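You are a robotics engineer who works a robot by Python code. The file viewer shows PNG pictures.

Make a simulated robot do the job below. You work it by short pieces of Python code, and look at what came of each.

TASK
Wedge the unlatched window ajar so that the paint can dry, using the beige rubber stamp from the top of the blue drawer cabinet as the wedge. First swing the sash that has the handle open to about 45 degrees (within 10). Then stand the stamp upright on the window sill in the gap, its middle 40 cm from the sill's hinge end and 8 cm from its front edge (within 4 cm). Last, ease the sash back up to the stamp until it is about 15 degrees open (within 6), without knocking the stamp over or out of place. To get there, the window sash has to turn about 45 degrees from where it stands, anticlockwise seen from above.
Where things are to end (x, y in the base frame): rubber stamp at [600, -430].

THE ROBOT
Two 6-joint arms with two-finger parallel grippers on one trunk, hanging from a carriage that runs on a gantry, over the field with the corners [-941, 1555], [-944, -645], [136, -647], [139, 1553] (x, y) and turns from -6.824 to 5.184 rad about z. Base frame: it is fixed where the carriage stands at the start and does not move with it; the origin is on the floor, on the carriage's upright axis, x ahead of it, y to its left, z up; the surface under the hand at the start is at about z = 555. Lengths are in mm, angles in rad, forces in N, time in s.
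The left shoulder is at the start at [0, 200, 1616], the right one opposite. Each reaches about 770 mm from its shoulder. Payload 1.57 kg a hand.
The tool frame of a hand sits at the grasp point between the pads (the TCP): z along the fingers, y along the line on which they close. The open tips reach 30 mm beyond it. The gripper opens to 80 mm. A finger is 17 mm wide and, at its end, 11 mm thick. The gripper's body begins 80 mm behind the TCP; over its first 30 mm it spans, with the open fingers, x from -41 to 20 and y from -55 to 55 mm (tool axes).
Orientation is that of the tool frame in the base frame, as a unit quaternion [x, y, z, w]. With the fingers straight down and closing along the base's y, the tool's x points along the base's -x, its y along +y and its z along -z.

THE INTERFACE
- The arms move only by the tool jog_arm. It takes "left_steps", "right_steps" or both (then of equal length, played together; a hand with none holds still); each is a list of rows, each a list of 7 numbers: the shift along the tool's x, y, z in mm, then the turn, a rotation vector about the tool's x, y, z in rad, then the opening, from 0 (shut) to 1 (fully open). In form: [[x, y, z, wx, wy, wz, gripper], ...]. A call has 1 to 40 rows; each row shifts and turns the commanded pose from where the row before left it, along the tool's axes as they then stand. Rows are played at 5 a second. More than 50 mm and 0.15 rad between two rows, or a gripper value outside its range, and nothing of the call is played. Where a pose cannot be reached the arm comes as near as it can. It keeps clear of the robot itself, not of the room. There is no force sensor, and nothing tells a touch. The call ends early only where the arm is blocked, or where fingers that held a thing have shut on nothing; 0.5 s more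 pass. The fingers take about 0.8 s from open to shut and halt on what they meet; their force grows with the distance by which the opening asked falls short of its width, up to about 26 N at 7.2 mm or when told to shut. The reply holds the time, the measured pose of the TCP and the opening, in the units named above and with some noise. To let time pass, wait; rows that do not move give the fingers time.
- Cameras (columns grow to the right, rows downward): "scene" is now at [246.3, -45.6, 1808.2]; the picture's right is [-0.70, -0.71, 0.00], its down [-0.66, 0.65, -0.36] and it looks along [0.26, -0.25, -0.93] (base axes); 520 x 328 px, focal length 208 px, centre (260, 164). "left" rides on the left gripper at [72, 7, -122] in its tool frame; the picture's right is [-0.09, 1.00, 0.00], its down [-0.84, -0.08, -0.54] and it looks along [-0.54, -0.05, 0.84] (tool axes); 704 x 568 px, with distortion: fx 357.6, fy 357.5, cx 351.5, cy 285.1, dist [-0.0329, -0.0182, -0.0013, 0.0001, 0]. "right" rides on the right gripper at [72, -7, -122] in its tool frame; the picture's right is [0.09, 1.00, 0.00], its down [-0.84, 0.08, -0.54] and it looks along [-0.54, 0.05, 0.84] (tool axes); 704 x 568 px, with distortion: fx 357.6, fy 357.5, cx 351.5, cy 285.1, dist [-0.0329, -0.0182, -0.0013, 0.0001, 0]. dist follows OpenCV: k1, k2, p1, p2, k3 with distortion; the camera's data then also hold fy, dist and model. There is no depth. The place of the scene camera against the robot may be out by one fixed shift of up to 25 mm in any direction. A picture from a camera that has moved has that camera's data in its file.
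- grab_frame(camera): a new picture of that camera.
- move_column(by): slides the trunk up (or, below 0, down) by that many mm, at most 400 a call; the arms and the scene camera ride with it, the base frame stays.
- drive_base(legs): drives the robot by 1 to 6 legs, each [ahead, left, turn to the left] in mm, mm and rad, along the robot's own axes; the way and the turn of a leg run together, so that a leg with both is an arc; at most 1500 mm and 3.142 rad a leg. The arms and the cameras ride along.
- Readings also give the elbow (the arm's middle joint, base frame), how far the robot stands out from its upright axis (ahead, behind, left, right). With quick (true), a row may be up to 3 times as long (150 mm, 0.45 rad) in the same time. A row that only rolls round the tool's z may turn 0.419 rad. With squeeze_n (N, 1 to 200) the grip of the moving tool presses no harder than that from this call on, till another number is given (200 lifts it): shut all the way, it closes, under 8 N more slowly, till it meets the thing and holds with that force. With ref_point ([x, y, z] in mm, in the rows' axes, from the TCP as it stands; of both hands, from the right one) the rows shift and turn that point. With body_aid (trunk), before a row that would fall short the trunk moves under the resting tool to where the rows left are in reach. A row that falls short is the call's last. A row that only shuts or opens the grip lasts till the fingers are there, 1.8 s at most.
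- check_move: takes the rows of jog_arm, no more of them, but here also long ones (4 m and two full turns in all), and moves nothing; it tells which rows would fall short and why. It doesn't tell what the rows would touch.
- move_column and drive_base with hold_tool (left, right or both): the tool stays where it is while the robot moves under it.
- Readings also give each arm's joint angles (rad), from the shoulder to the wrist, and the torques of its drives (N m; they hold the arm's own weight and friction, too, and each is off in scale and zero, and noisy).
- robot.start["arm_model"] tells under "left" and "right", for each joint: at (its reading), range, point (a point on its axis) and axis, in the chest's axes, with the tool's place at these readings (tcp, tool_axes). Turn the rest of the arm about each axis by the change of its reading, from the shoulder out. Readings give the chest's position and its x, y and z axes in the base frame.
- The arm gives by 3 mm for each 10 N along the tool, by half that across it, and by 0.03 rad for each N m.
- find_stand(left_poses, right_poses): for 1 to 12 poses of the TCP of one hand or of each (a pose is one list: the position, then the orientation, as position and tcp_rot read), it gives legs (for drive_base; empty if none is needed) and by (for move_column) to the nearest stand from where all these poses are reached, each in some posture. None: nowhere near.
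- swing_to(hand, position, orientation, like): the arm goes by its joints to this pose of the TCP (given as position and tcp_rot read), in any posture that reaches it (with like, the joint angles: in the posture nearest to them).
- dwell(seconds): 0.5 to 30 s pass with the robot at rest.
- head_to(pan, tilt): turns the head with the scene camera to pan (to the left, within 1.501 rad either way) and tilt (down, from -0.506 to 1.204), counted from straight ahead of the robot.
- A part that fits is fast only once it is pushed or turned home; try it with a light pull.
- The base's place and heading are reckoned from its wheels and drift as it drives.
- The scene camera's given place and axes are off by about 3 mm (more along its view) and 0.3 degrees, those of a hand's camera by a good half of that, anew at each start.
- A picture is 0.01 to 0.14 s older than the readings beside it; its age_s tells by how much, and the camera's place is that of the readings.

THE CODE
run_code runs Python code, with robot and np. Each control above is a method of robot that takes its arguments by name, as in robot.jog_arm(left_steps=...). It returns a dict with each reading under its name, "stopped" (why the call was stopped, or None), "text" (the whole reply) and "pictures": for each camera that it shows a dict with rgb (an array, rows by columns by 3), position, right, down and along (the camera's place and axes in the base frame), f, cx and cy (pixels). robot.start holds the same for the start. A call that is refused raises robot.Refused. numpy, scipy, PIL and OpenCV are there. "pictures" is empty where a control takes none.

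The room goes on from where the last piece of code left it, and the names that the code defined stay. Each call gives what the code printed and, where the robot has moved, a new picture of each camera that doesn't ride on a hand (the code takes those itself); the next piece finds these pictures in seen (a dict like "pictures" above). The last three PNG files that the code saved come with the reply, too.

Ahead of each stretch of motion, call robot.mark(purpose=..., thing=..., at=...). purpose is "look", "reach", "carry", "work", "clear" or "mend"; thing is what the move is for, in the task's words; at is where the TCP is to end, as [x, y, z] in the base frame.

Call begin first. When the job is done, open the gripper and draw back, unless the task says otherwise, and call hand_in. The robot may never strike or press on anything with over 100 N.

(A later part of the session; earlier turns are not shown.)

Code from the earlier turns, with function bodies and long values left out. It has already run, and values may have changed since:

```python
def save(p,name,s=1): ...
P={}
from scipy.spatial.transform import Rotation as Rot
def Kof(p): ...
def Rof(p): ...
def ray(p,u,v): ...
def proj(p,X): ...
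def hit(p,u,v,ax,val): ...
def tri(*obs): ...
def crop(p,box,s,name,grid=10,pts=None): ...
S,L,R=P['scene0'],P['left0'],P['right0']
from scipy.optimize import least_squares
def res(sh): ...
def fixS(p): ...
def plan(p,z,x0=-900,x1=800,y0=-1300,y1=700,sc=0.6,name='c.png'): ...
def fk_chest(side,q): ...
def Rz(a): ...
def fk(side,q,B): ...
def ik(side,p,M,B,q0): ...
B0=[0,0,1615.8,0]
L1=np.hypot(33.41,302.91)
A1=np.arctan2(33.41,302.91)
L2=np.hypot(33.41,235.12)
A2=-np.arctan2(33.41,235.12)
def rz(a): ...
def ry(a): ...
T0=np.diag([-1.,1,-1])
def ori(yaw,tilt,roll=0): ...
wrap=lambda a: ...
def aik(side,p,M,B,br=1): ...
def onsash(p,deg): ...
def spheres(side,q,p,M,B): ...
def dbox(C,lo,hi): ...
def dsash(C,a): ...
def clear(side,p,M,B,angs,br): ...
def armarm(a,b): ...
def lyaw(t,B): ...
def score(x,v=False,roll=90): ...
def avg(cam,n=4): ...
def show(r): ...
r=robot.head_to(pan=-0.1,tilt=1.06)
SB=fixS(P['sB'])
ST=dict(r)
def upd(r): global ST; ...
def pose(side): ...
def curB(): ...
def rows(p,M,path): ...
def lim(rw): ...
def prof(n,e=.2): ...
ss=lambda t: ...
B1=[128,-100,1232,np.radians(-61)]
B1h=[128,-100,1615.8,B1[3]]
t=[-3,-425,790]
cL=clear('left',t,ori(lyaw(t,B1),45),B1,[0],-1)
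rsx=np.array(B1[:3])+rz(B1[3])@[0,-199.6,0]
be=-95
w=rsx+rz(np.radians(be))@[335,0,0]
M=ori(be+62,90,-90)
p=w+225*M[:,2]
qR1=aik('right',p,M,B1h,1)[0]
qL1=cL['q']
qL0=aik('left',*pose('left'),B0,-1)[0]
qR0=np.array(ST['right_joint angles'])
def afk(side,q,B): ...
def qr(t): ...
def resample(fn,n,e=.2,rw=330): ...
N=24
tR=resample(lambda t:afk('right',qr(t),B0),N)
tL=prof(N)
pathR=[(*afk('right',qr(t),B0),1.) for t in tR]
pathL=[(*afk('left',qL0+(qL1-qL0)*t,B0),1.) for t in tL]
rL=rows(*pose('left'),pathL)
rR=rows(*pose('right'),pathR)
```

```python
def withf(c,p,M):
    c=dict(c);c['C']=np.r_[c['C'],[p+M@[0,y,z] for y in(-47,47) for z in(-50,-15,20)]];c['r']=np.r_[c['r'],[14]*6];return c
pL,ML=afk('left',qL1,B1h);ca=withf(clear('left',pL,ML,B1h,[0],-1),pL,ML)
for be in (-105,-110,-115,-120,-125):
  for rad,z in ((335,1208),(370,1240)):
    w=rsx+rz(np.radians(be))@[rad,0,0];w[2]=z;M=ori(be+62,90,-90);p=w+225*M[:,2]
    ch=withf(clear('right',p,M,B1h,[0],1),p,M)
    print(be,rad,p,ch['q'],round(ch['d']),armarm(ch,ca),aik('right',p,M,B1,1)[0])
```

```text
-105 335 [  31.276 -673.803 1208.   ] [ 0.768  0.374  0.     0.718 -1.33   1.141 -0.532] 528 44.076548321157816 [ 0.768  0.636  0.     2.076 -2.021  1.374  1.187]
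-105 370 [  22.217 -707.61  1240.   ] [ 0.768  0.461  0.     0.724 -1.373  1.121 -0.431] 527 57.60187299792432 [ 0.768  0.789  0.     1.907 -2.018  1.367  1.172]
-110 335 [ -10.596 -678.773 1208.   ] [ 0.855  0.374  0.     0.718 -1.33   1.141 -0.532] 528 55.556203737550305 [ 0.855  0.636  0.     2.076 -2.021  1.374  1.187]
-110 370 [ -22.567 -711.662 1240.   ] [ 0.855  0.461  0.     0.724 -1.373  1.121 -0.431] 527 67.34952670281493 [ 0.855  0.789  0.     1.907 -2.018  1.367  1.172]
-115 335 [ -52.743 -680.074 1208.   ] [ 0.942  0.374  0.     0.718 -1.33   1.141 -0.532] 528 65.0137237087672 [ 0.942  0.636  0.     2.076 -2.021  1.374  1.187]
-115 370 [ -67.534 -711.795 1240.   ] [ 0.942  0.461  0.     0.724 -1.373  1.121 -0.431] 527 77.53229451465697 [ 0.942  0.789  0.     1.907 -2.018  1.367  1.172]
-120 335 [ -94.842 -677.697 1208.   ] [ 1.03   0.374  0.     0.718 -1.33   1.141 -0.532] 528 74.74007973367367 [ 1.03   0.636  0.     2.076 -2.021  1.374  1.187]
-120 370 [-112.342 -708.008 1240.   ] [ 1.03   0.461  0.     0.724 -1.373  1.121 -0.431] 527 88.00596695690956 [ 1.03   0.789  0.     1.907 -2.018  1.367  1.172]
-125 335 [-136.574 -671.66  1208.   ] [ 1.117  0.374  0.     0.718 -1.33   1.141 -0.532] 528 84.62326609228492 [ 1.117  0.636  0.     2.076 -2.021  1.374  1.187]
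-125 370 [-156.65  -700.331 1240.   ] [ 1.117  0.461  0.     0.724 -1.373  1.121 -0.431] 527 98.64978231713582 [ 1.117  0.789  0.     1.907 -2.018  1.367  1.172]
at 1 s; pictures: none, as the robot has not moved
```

```python
be=-112;w=rsx+rz(np.radians(be))@[338,0,0];w[2]=1212;M=ori(be+65,90,-90);p=w+225*M[:,2]
qR1=aik('right',p,M,B1h,1)[0]
for N in (23,24,25,26):
    tR=resample(lambda t:afk('right',qr(t),B0),N);tL=prof(N)
    pathR=[(*afk('right',qr(t),B0),1.) for t in tR];pathL=[(*afk('left',qL0+(qL1-qL0)*t,B0),1.) for t in tL]
    rL=rows(*pose('left'),pathL);rR=rows(*pose('right'),pathR)
    m6=min(abs(qr(t)[5]) for t in tR);print(N,lim(rR),m6)
    if lim(rR)[2]<.148 and m6>.035: break
ck=robot.check_move(left_steps=rL,right_steps=rR)['text'];print(ck)
assert 'every row' in ck
robot.mark(purpose='reach',thing='beige rubber stamp',at=[-3,-422,700])
r=upd(robot.jog_arm(left_steps=rL,right_steps=rR));show(r);print(qL1,qR1)
P['lC']=avg('left');P['rC']=avg('right');P['sC']=avg('scene')
save(P['lC'],'a.png',1.5);save(P['rC'],'b.png',1.5)
```

```text
23 (23, np.float64(34.6), np.float64(0.152)) 0.06670838416651859
24 (24, np.float64(33.3), np.float64(0.145)) 0.014184951706519233
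25 (25, np.float64(31.9), np.float64(0.14)) 0.0341731494896399
26 (26, np.float64(30.7), np.float64(0.134)) 0.04501340062887427
every row is in reach
None t: 7.2
left_position: [219.3, -273.4, 1174.4]
left_tcp_rot: [0.497, 0.78, -0.204, 0.322]
left_gripper_width: 79.8
left_joint angles: [-1.136, 0.314, 0.0, 1.381, -0.003, -0.913, 0.003]
left_joint torques: [0.17, 9.34, -0.27, 4.2, 0.05, 0.81, 0.09]
left_elbow: [52.4, 81.8, 1339.6]
right_position: [430.7, -406.9, 1212.6]
right_tcp_rot: [0.559, -0.435, 0.436, -0.556]
right_gripper_width: 80.1
right_joint angles: [0.888, 0.37, 0.0, 0.747, -1.368, 1.18, -0.497]
right_joint torques: [0.36, 7.99, 0.67, 4.53, 0.6, 0.8, 0.03]
right_elbow: [89.2, -308.8, 1348.7]
left joints allow a turn about the tool's z of: [2.967, -2.967]
right joints allow a turn about the tool's z of: [3.491, -2.443]
trunk travel left (down, up): [-616.0, 20.0]
robot x, y, heading: [1.7, -5.1, 0.001]
stands out: [462.0, 94.0, 283.0, 534.0]
chest position: [-0.1, 0.2, 1615.8]
chest axes: [[1.0, 0.0, 0.0], [0.0, 1.0, 0.0], [0.0, 0.0, 1.0]]
head pan, tilt: [-0.099, 1.058]
[-1.133  0.31   0.     1.382 -0.    -0.907  0.   ] [ 0.89   0.375  0.     0.736 -1.367  1.182 -0.5  ]
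at 7 s; pictures: scene, a.png, b.png
```

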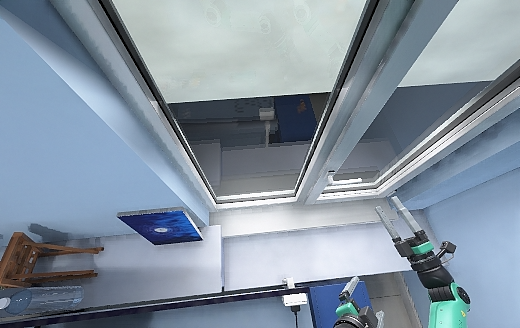

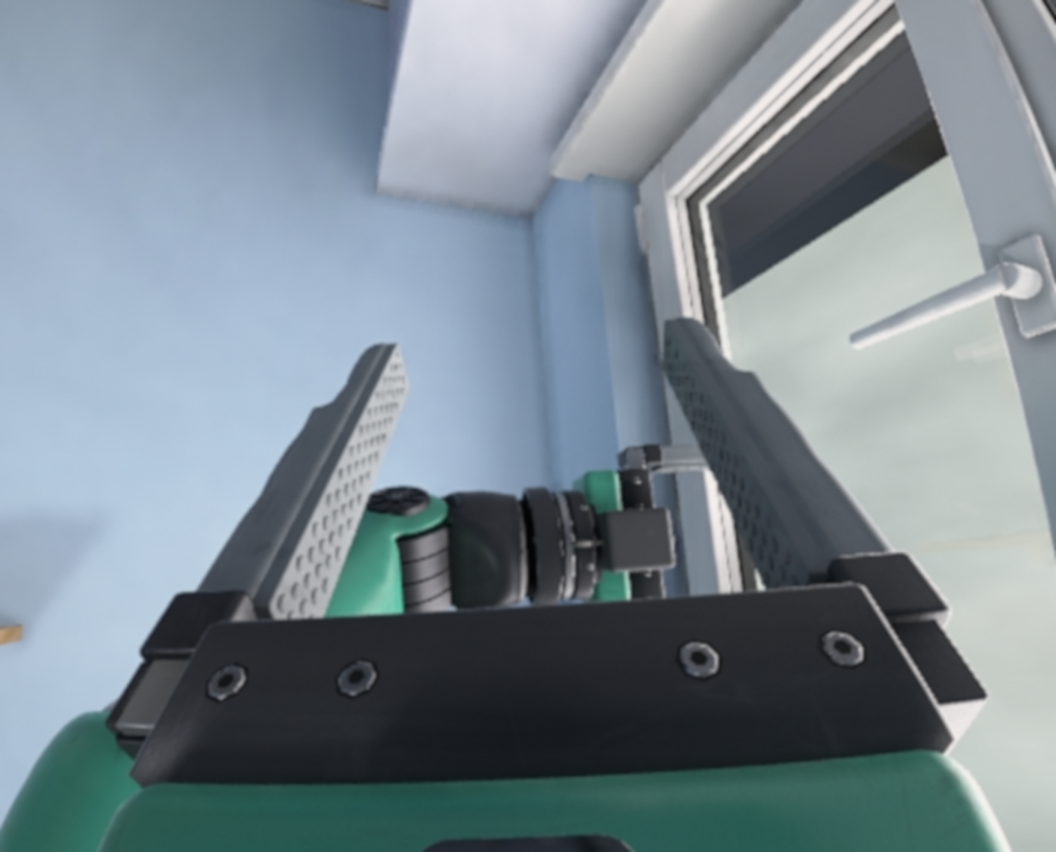

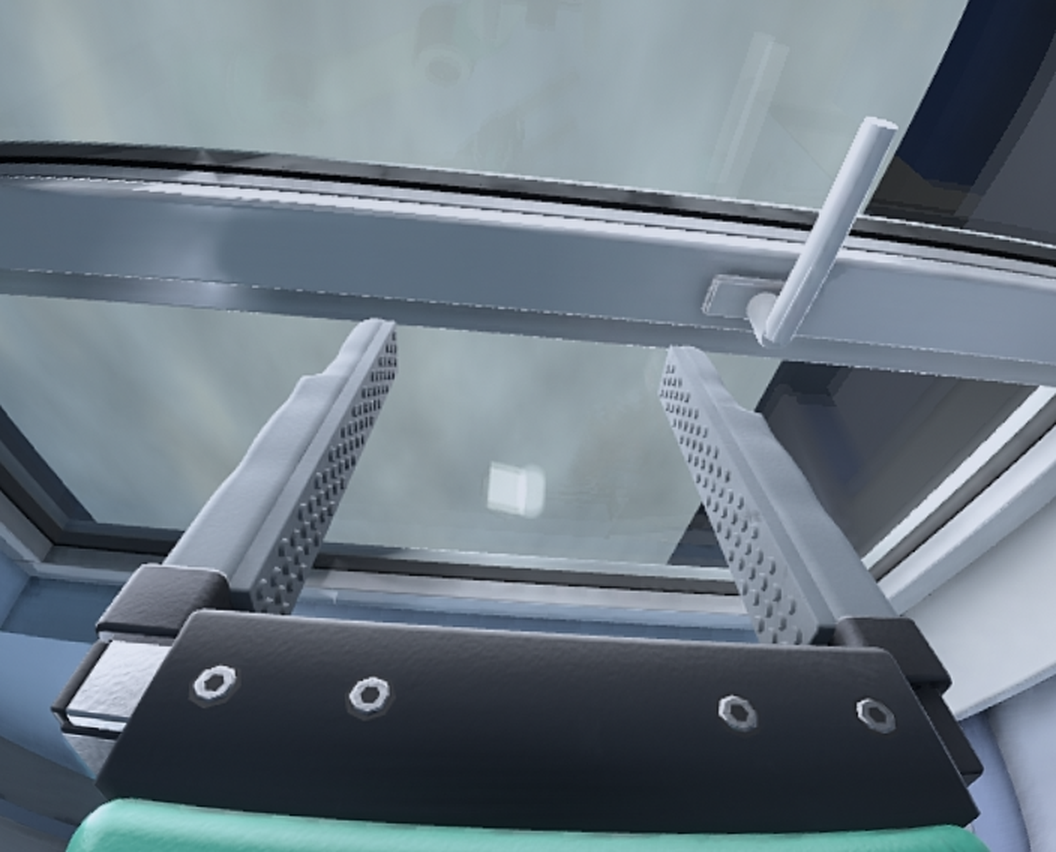

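```python
crop(P['lC'],(555,145,704,245),8,'a.png')
crop(P['rC'],(455,65,615,245),6,'b.png')
crop(P['lC'],(345,80,485,190),8,'c.png')
print([hit(P['lC'],14,422,1,y) for y in (-800,-900,-1040)],hit(P['lC'],354,143,0,572))
```

```text
[array([-103.728, -800.   , 1269.981]), array([-145.041, -900.   , 1278.784]), array([ -202.879, -1040.   ,  1291.108])] [  572.    -1044.657   543.498]
at 7 s; pictures: a.png, b.png, c.png
```

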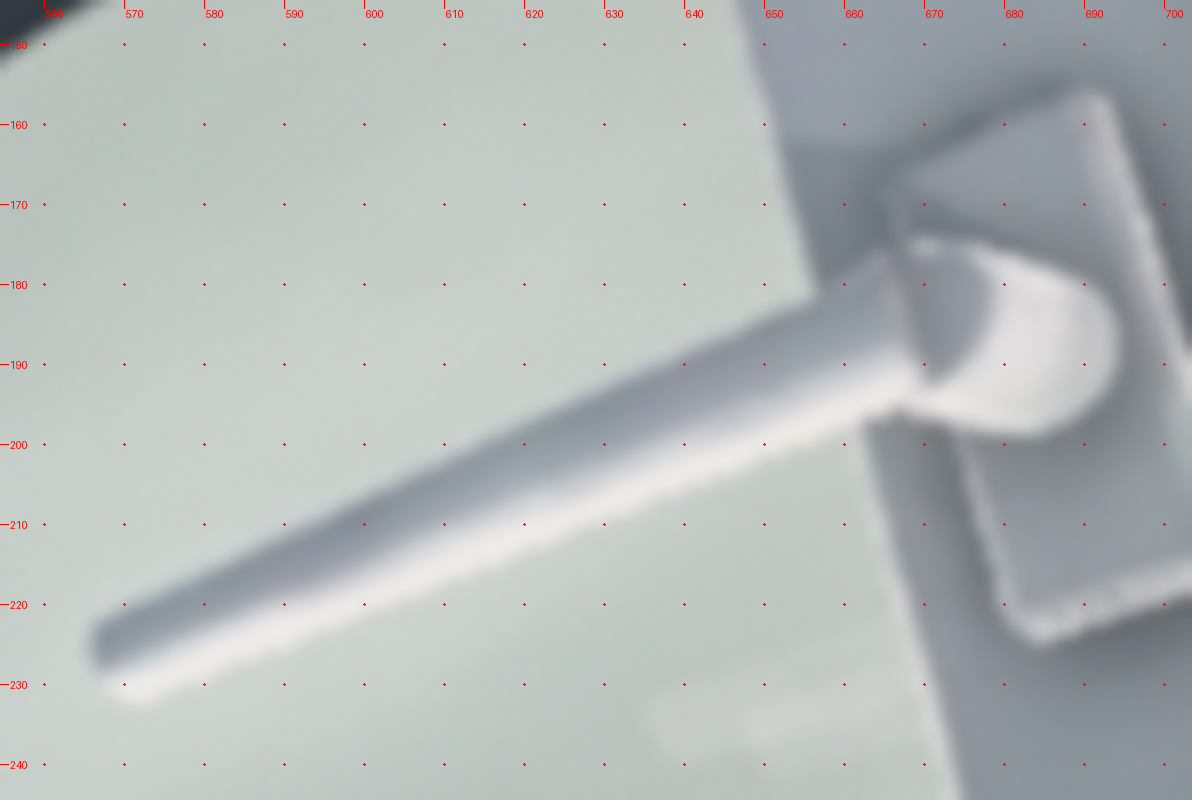

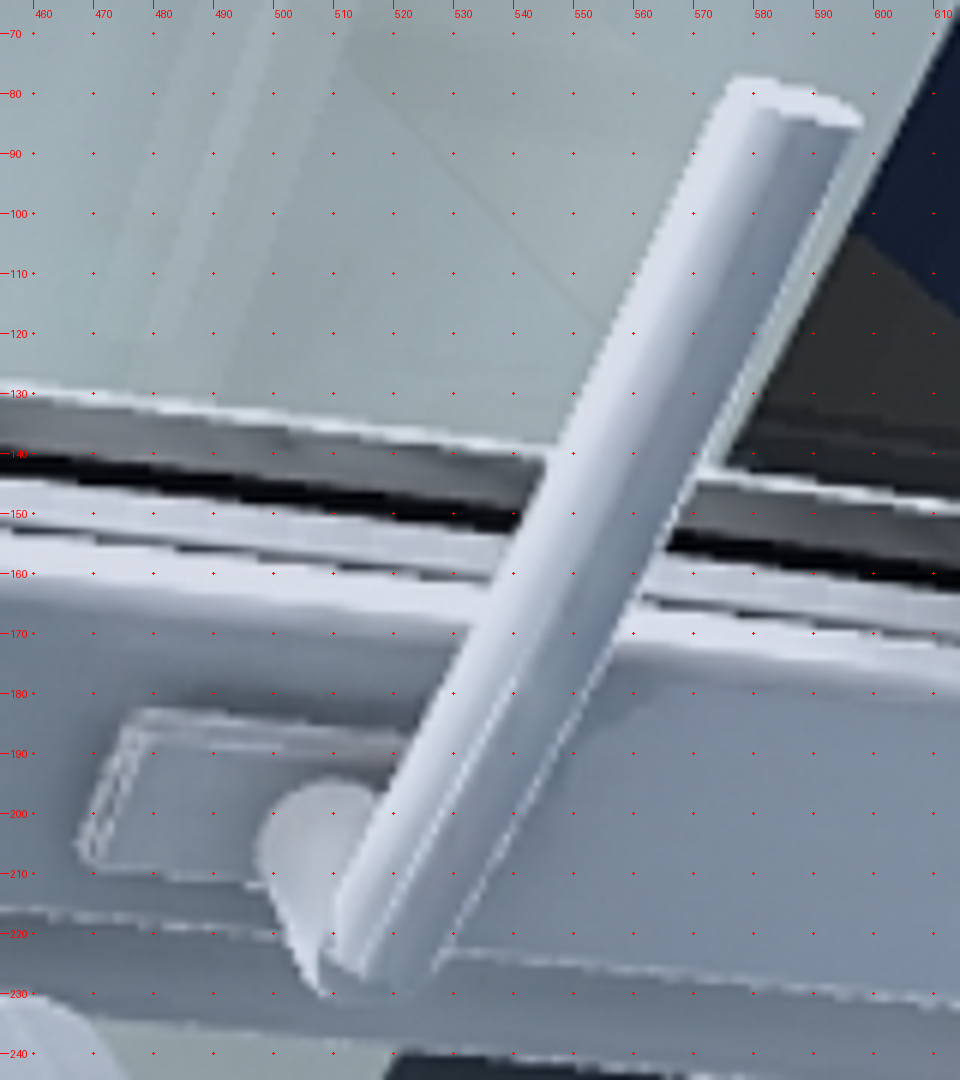

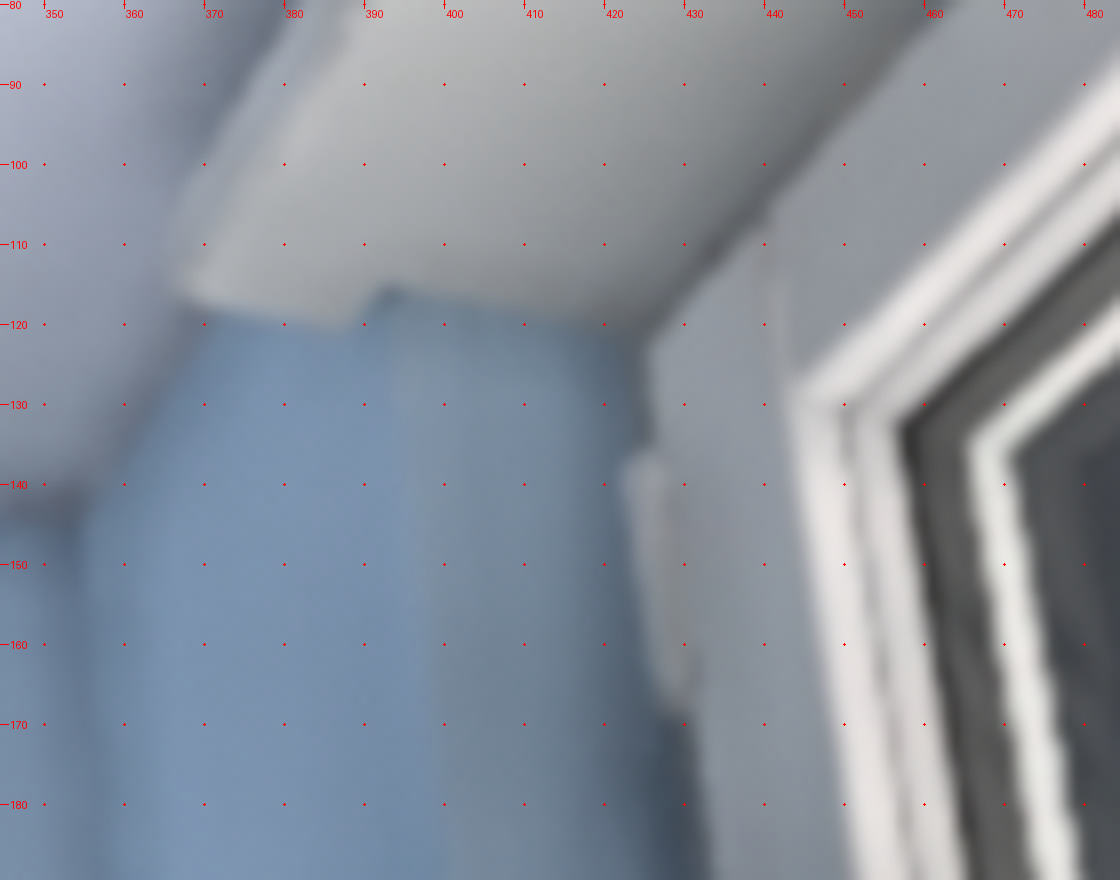

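```python
lC,rC=P['lC'],P['rC']
print('tip',tri((lC,569,226.8),(rC,587,81.5)))
print('neck end',tri((lC,668.5,185),(rC,517,224)))
print('neck base',tri((lC,684,188),(rC,509.5,205)))
print('rose corner',tri((lC,681,222.5),(rC,478,186)))
print('hinge top',tri((lC,428.7,168),(R,60,361)),hit(lC,428.7,168,1,-768))
print('sash BR',tri((lC,425.5,123),(R,107.5,314)),hit(lC,425.5,123,1,-765))
print('sill FR',tri((lC,367,116.5),(R,61,233)),hit(lC,367,116.5,2,623))
```

```text
tip (array([ 599.664, -442.851, 1056.067]), [0.8, 0.8])
neck end (array([ 596.384, -321.913, 1056.798]), [0.9, 0.9])
neck base (array([ 627.808, -321.379, 1055.002]), [1.4, 1.4])
rose corner (array([ 633.289, -335.045, 1089.353]), [0.5, 0.5])
hinge top (array([ 624.029, -757.755,  786.223]), [1.1, 1.1]) [ 632.337 -768.     780.006]
sash BR (array([ 639.453, -766.378,  659.338]), [0.8, 0.8]) [ 637.789 -765.     660.068]
sill FR (array([ 515.667, -829.229,  621.95 ]), [0.5, 0.5]) [ 514.483 -827.904  623.   ]
at 7 s; pictures: none, as the robot has not moved
```

```python
th=B1[3];V=np.array([[np.sin(th),-(1-np.cos(th))],[1-np.cos(th),np.sin(th)]])/th
al=np.linalg.solve(V,[126,-100]);print(al)
robot.mark(purpose='reach',thing='beige rubber stamp',at=[-3,-422,700])
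r=upd(robot.drive_base(legs=[[float(al[0]),float(al[1]),float(th)]]));show(r)
P['lD']=avg('left');P['rD']=avg('right');P['sD']=avg('scene')
save(P['lD'],'a.png',1.3);save(P['rD'],'b.png',1.3);save(P['sD'],'c.png',3)
```

```text
[167.1   -23.298]
None t: 10.4
left_position: [-6.4, -425.2, 1174.4]
left_tcp_rot: [0.825, 0.418, -0.34, 0.172]
left_gripper_width: 79.8
left_joint angles: [-1.134, 0.314, 0.0, 1.381, 0.0, -0.913, 0.002]
left_joint torques: [0.17, 9.41, -0.26, 4.01, 0.0, 0.9, 0.1]
left_elbow: [230.3, -107.2, 1340.1]
right_position: [-24.6, -675.5, 1211.7]
right_tcp_rot: [-0.259, 0.658, -0.658, 0.257]
right_gripper_width: 80.1
right_joint angles: [0.888, 0.37, 0.0, 0.747, -1.368, 1.18, -0.497]
right_joint torques: [-0.09, 7.88, 0.8, 4.46, 0.71, 0.64, -0.04]
right_elbow: [-102.3, -324.8, 1344.9]
trunk travel left (down, up): [-616.0, 20.0]
robot x, y, heading: [126.8, -100.3, -1.071]
stands out: [462.0, 94.0, 283.0, 534.0]
chest position: [126.4, -101.2, 1617.7]
chest axes: [[0.4811, -0.8766, 0.0], [0.8766, 0.4811, 0.0001], [0.0, 0.0, 1.0]]
head pan, tilt: [-0.099, 1.058]
at 10 s; pictures: scene, a.png, b.png, c.png
```

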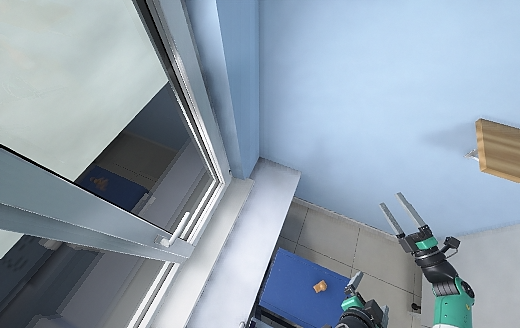

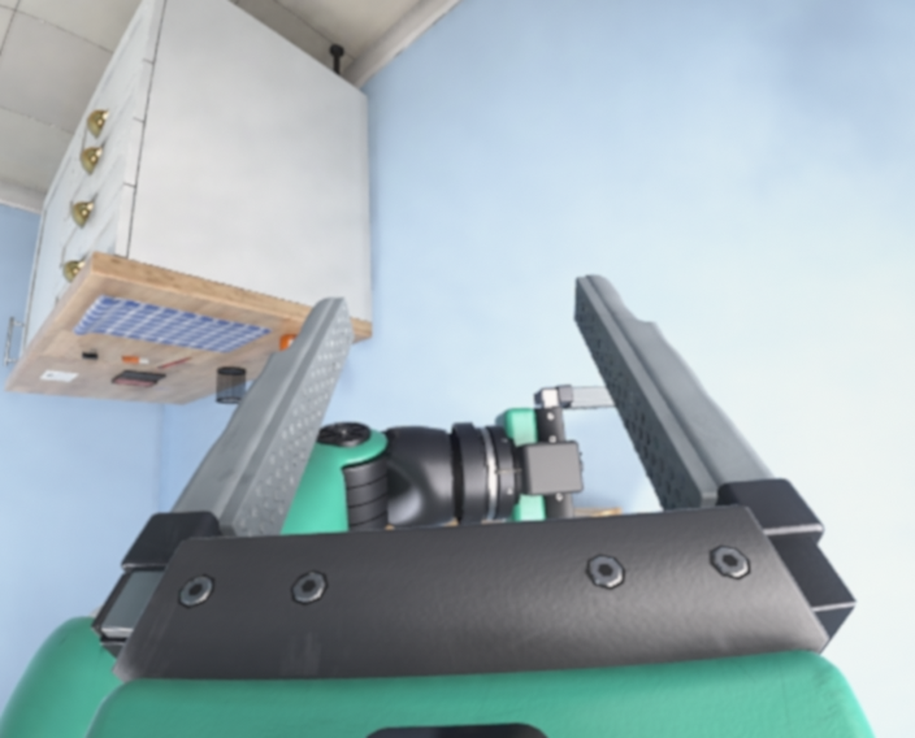

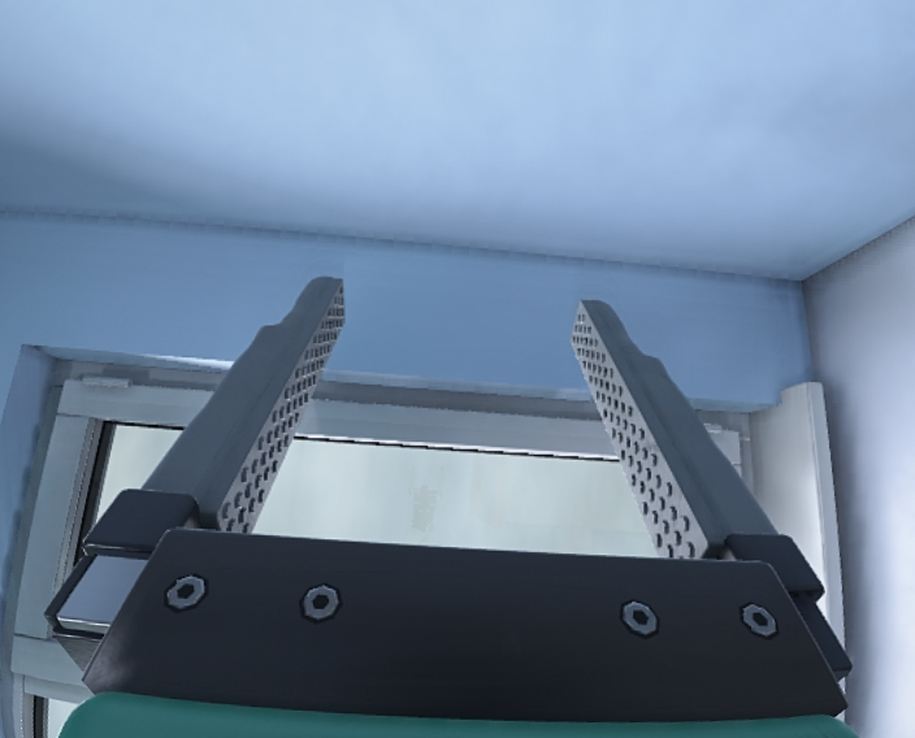

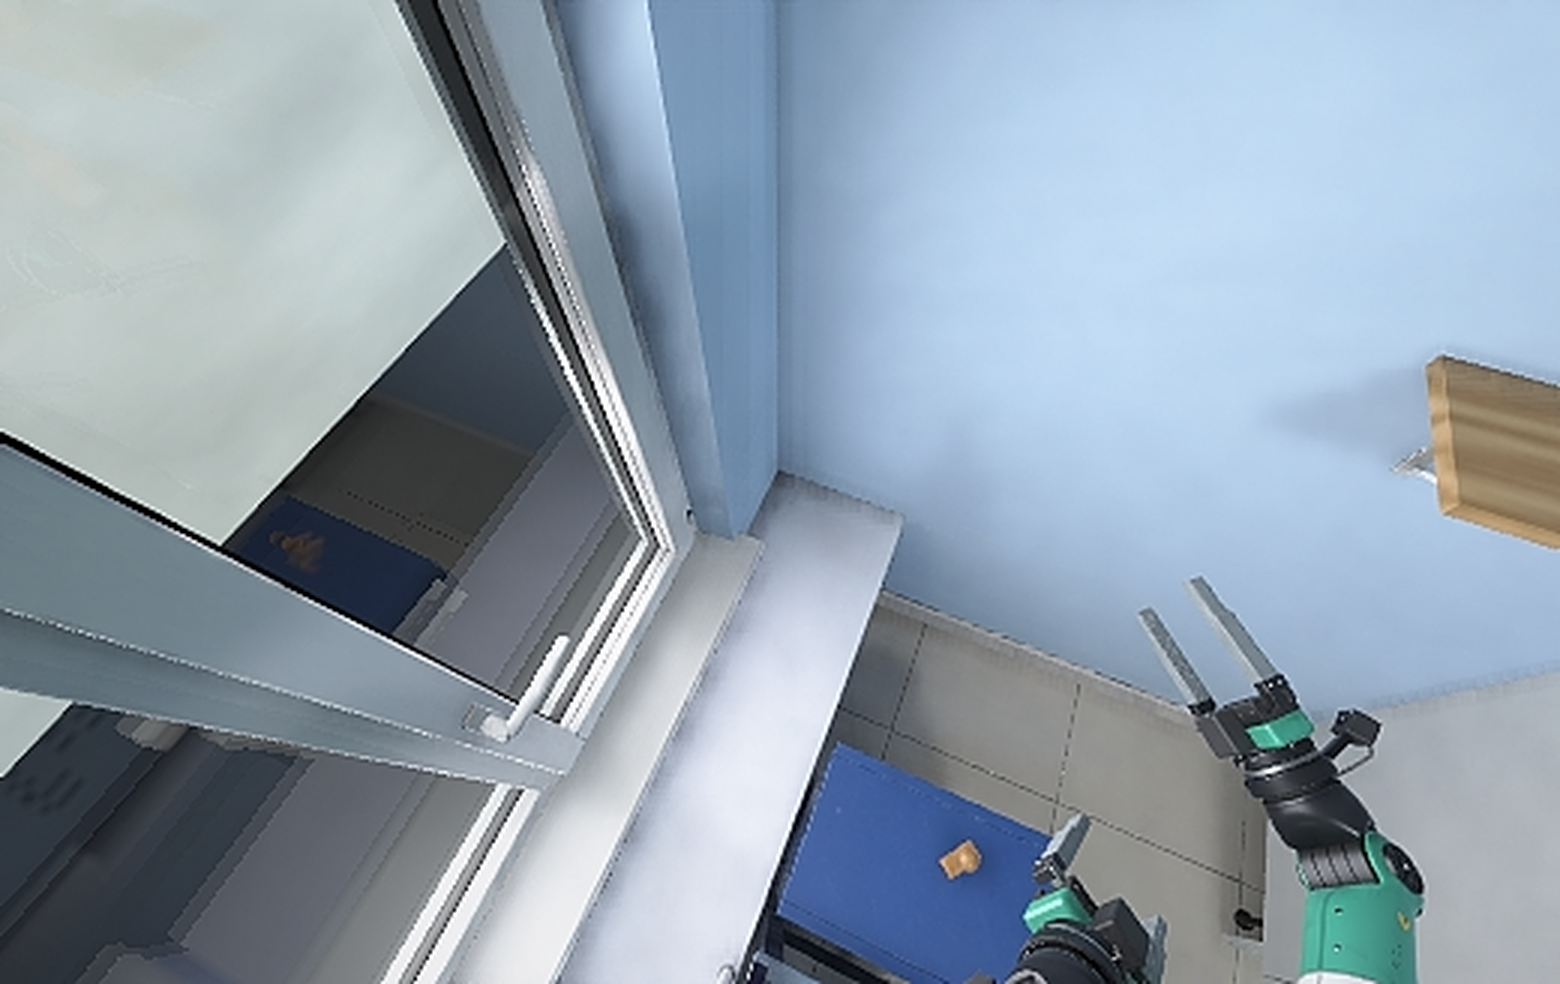

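```python
crop(P['sD'],(265,235,345,305),14,'a.png')
crop(P['sD'],(145,160,265,270),9,'b.png')
crop(P['sA'],(330,212,365,242),28,'c.png',grid=5)
```

```text
at 10 s; pictures: a.png, b.png, c.png
```

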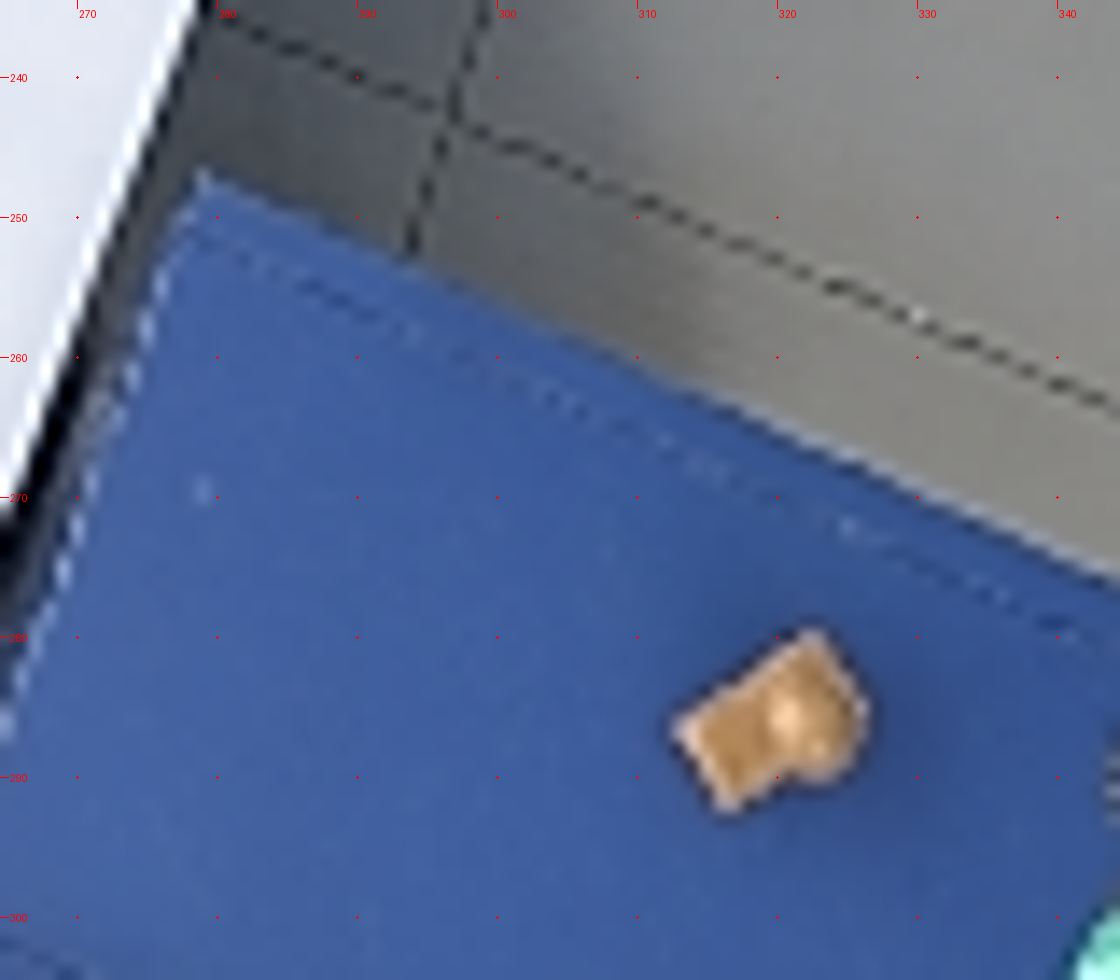

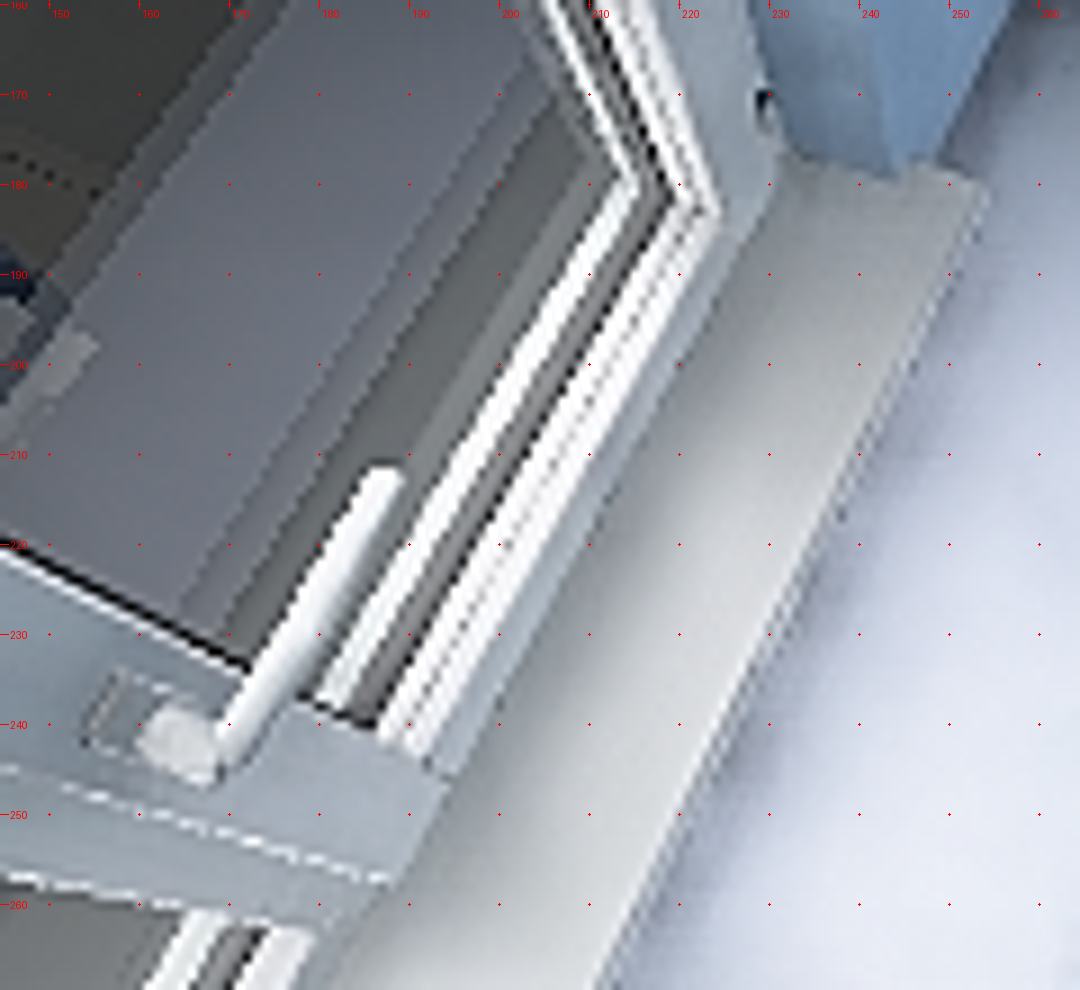

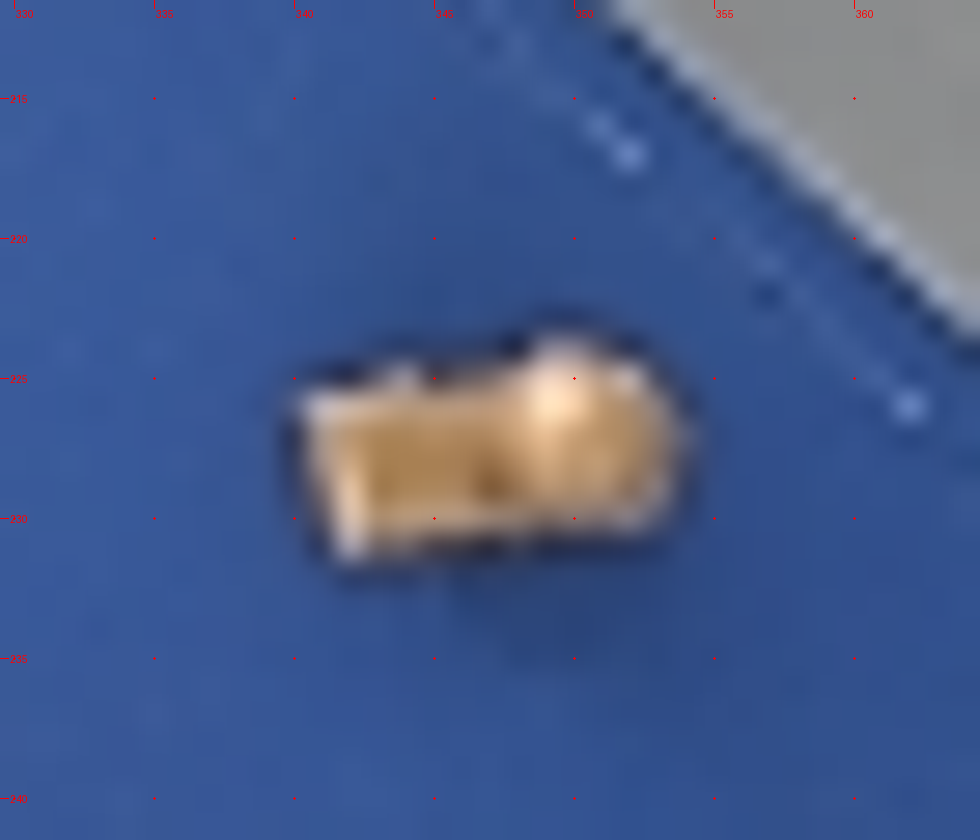

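```python
LM={'sashBL':[639,-289.3,660.5],'tip':[599,-442.9,1056],'neck':[596.4,-321.5,1056],'sillFR':[515.5,-829,622.5],'shelf':[573,184.8,661],'gasketL':[688.3,201.8,672.9],'sillBackL':[660,253.5,623],'rose':[633,-335,1089.4]}
def adj(p,x,base=None):
    q=dict(p);Rm=Rof(p);pos=np.array(p['position'])+Rm@x[:3];Rm=Rm@Rot.from_rotvec(x[3:6]).as_matrix()
    if base is not None:
        c=np.array([126.4,-101.2,0]);pos=c+rz(base[2])@(pos-c)+[base[0],base[1],0];Rm=rz(base[2])@Rm
    q['position']=pos;q['right'],q['down'],q['along']=Rm.T;return q
OB={'sA':{'sashBL':(244.3,162.6),'tip':(271,111.5),'neck':(251.3,128.9),'sillFR':(316.7,123.5),'shelf':(187.5,230),'gasketL':(170,216.5),'sillBackL':(169.5,228)},
'sB':{'sashBL':(302.5,204.3),'tip':(361,179.8),'neck':(331,182.9),'sillFR':(398,218.3)},
'sD':{'sashBL':(188,257.7),'tip':(187.3,211.7),'neck':(169.5,244),'sillFR':(253.7,180),'rose':(158,234.3)}}
def res(x):
    o=[]
    for k,ob in OB.items():
        q=adj(P[k],x,x[6:9] if k=='sD' else None)
        for n,uv in ob.items(): o+=list((proj(q,LM[n])[0]-uv)/.5)
    return np.r_[o,x[:3]/12,x[3:6]/.006,x[6:8]/4,x[8]/.005]
s=least_squares(res,np.zeros(9));XS=s.x;print(XS[:3],XS[3:6]*1000,XS[6:8],XS[8]*1000,s.fun)
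a,d=adj(P['sA'],XS),adj(P['sD'],XS,XS[6:9])
print('knob',tri((a,350.3,227),(d,322.7,286.7)),'cab',tri((a,321,185.5),(d,279,246.3),(R,245,31.5)),tri((a,321,185.5),(d,279,246.3)))
print('corner',tri((a,340.8,225.7),(d,312.8,286.6)),tri((a,342,231.5),(d,316.5,292.4)))
print([hit(d,u,v,2,640) for u,v in [(312.6,286.6),(316.4,292.6),(322.7,279.3),(326.7,285.2)]])
print('block',tri((a,272,222.5),(R,629,141)),tri((a,292.5,232),(R,697,22)))
```

```text
[-11.409  -8.908   2.655] [-9.003  3.048 -4.339] [0.872 3.894] 1.0226198169243543 [-0.345  0.492 -0.72   2.014 -1.711  2.715  1.24   1.255 -1.828 -0.412  0.19  -1.384 -0.957 -1.052  1.916 -1.032  0.169 -1.507  1.929 -1.307  0.692 -0.987
 -0.659  0.312  0.656  0.216 -1.047 -0.224 -0.827  1.637  1.059 -0.574 -0.951 -0.742  0.221 -1.5    0.508 -0.723  0.218  0.973  0.205]
knob (array([ -18.165, -435.548,  687.782]), [2.2, 2.2]) cab (array([ 230.475, -533.048,  597.091]), [1.3, 2.7, 3.7]) (array([ 229.38 , -535.127,  595.451]), [0.9, 0.9])
corner (array([  12.275, -420.58 ,  639.965]), [0.1, 0.1]) (array([ -13.532, -404.774,  628.721]), [0.3, 0.3])
[array([  13.047, -420.195,  640.   ]), array([ -10.953, -403.255,  640.   ]), array([ -24.337, -470.311,  640.   ]), array([ -49.043, -453.323,  640.   ])]
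block (array([ 282.843, -149.55 ,  797.201]), [1.3, 1.3]) (array([ 192.489, -178.092,  857.742]), [2.7, 2.7])
at 10 s; pictures: none, as the robot has not moved
```

```python
B=curB();B[2]=1225
for z in (665,680,690):
  for tau in (36,40,44):
    t=[-18,-436,z];c=clear('left',t,ori(lyaw(t,B),tau),B,[0],-1);print(z,tau,None if c is None else (c['q'],round(c['d']),round(c['room'])))
robot.mark(purpose='reach',thing='beige rubber stamp',at=[-18,-436,685])
r=upd(robot.move_column(by=-390,hold_tool='right'));show(r)
P['lE']=avg('left');P['rE']=avg('right');P['sE']=avg('scene')
save(P['lE'],'a.png',1.5);save(P['sE'],'c.png',3)
```

```text
665 36 None
665 40 None
665 44 None
680 36 None
680 40 (array([-1.14 ,  0.632,  0.   ,  0.406, -0.   , -0.341,  0.   ]), 541, 58)
680 44 (array([-1.14 ,  0.585,  0.   ,  0.448, -0.   , -0.265,  0.   ]), 540, 45)
690 36 (array([-1.14 ,  0.615,  0.   ,  0.544, -0.   , -0.53 ,  0.   ]), 537, 62)
690 40 (array([-1.14 ,  0.558,  0.   ,  0.607, -0.   , -0.467,  0.   ]), 534, 48)
690 44 (array([-1.14 ,  0.518,  0.   ,  0.632, -0.   , -0.382,  0.   ]), 533, 37)
None t: 16.7
left_position: [-6.4, -426.0, 785.8]
left_tcp_rot: [0.825, 0.418, -0.34, 0.172]
left_gripper_width: 79.8
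left_joint angles: [-1.134, 0.314, 0.0, 1.382, 0.0, -0.915, 0.002]
left_joint torques: [0.06, 9.53, -0.32, 4.16, -0.04, 0.79, 0.13]
left_elbow: [226.2, -105.8, 949.3]
right_position: [-24.8, -675.8, 1211.8]
right_tcp_rot: [-0.258, 0.659, -0.659, 0.256]
right_gripper_width: 80.1
right_joint angles: [0.888, 0.67, 0.0, 2.068, -1.977, 1.405, 1.201]
right_joint torques: [0.1, 10.45, 0.76, 3.22, 0.25, -0.65, 0.0]
right_elbow: [-129.1, -395.5, 1008.5]
trunk travel left (down, up): [-226.0, 410.0]
robot x, y, heading: [126.9, -100.4, -1.072]
stands out: [462.0, 94.0, 283.0, 534.0]
chest position: [126.4, -102.0, 1227.0]
chest axes: [[0.4809, -0.8768, 0.0], [0.8768, 0.4809, 0.0], [0.0, 0.0, 1.0]]
head pan, tilt: [-0.099, 1.058]
at 17 s; pictures: scene, a.png, c.png
```

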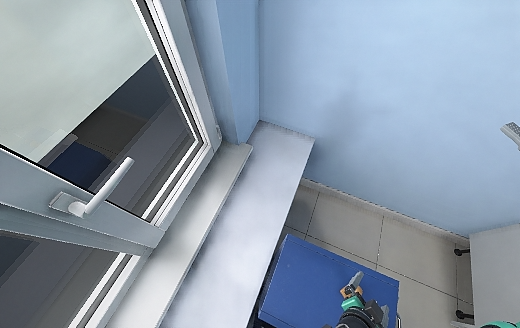

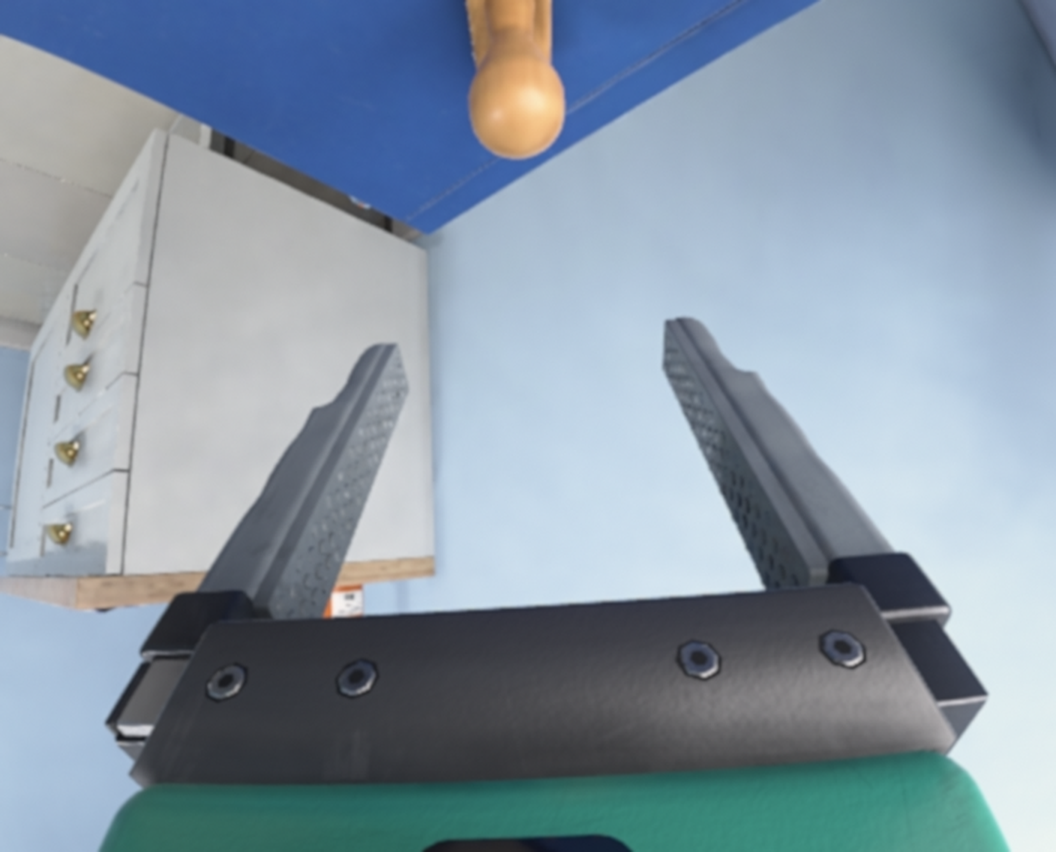

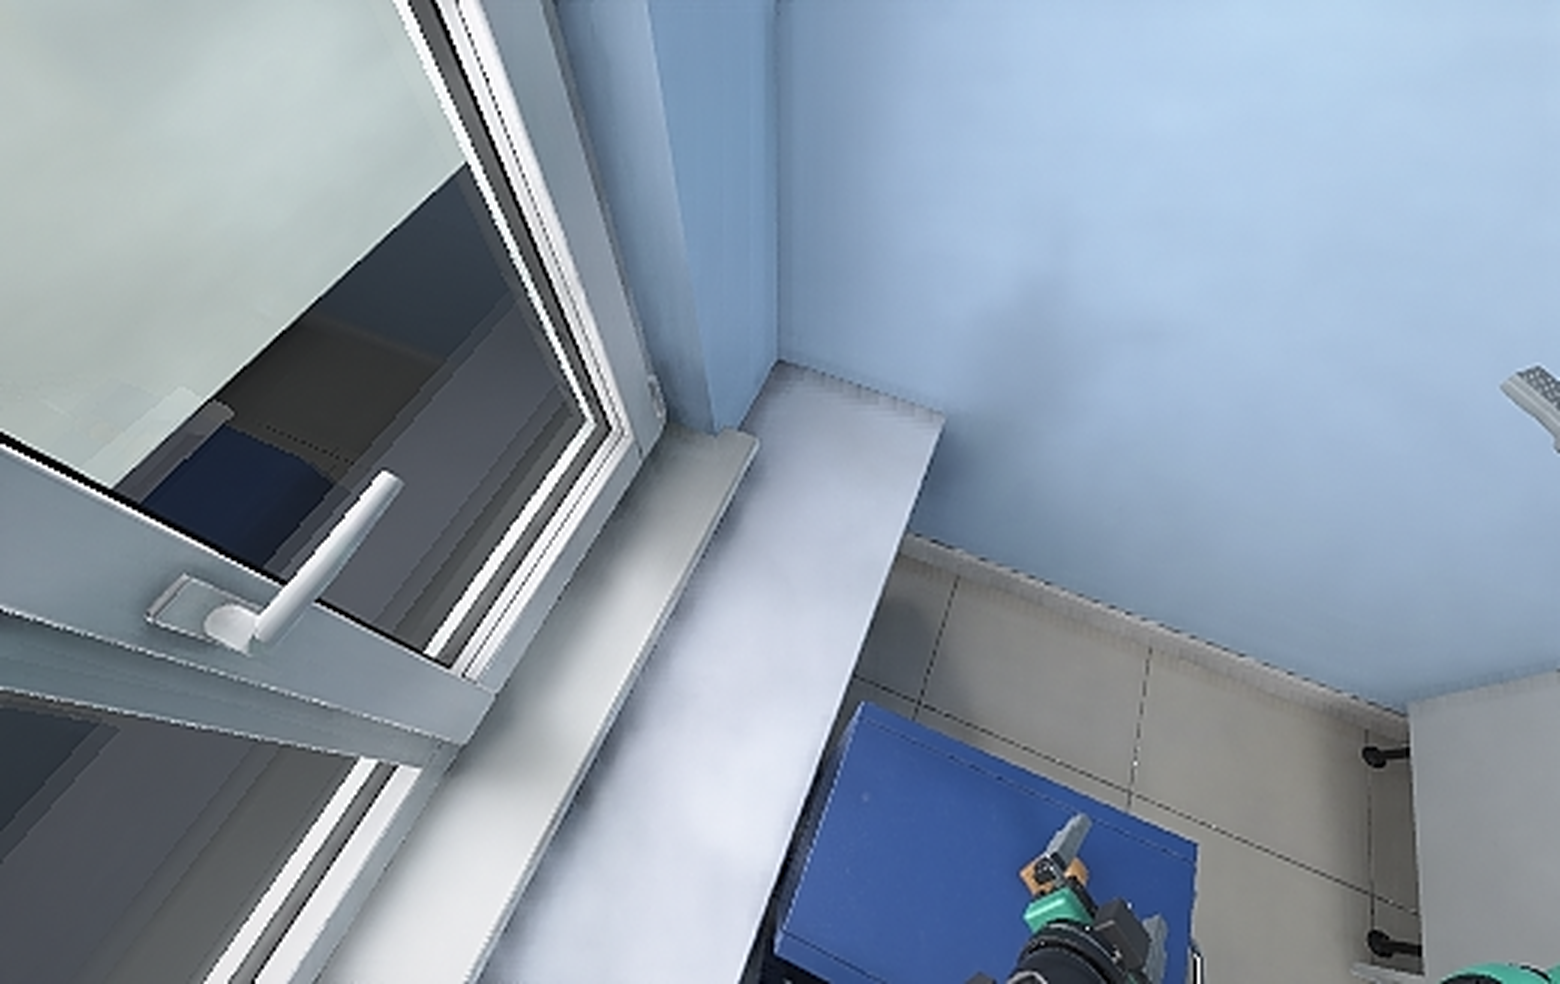

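```python
crop(P['lE'],(260,0,420,170),6,'a.png')
crop(P['sE'],(250,225,410,328),8,'b.png')
crop(P['sE'],(40,115,265,265),6,'c.png')
```

```text
at 17 s; pictures: a.png, b.png, c.png
```

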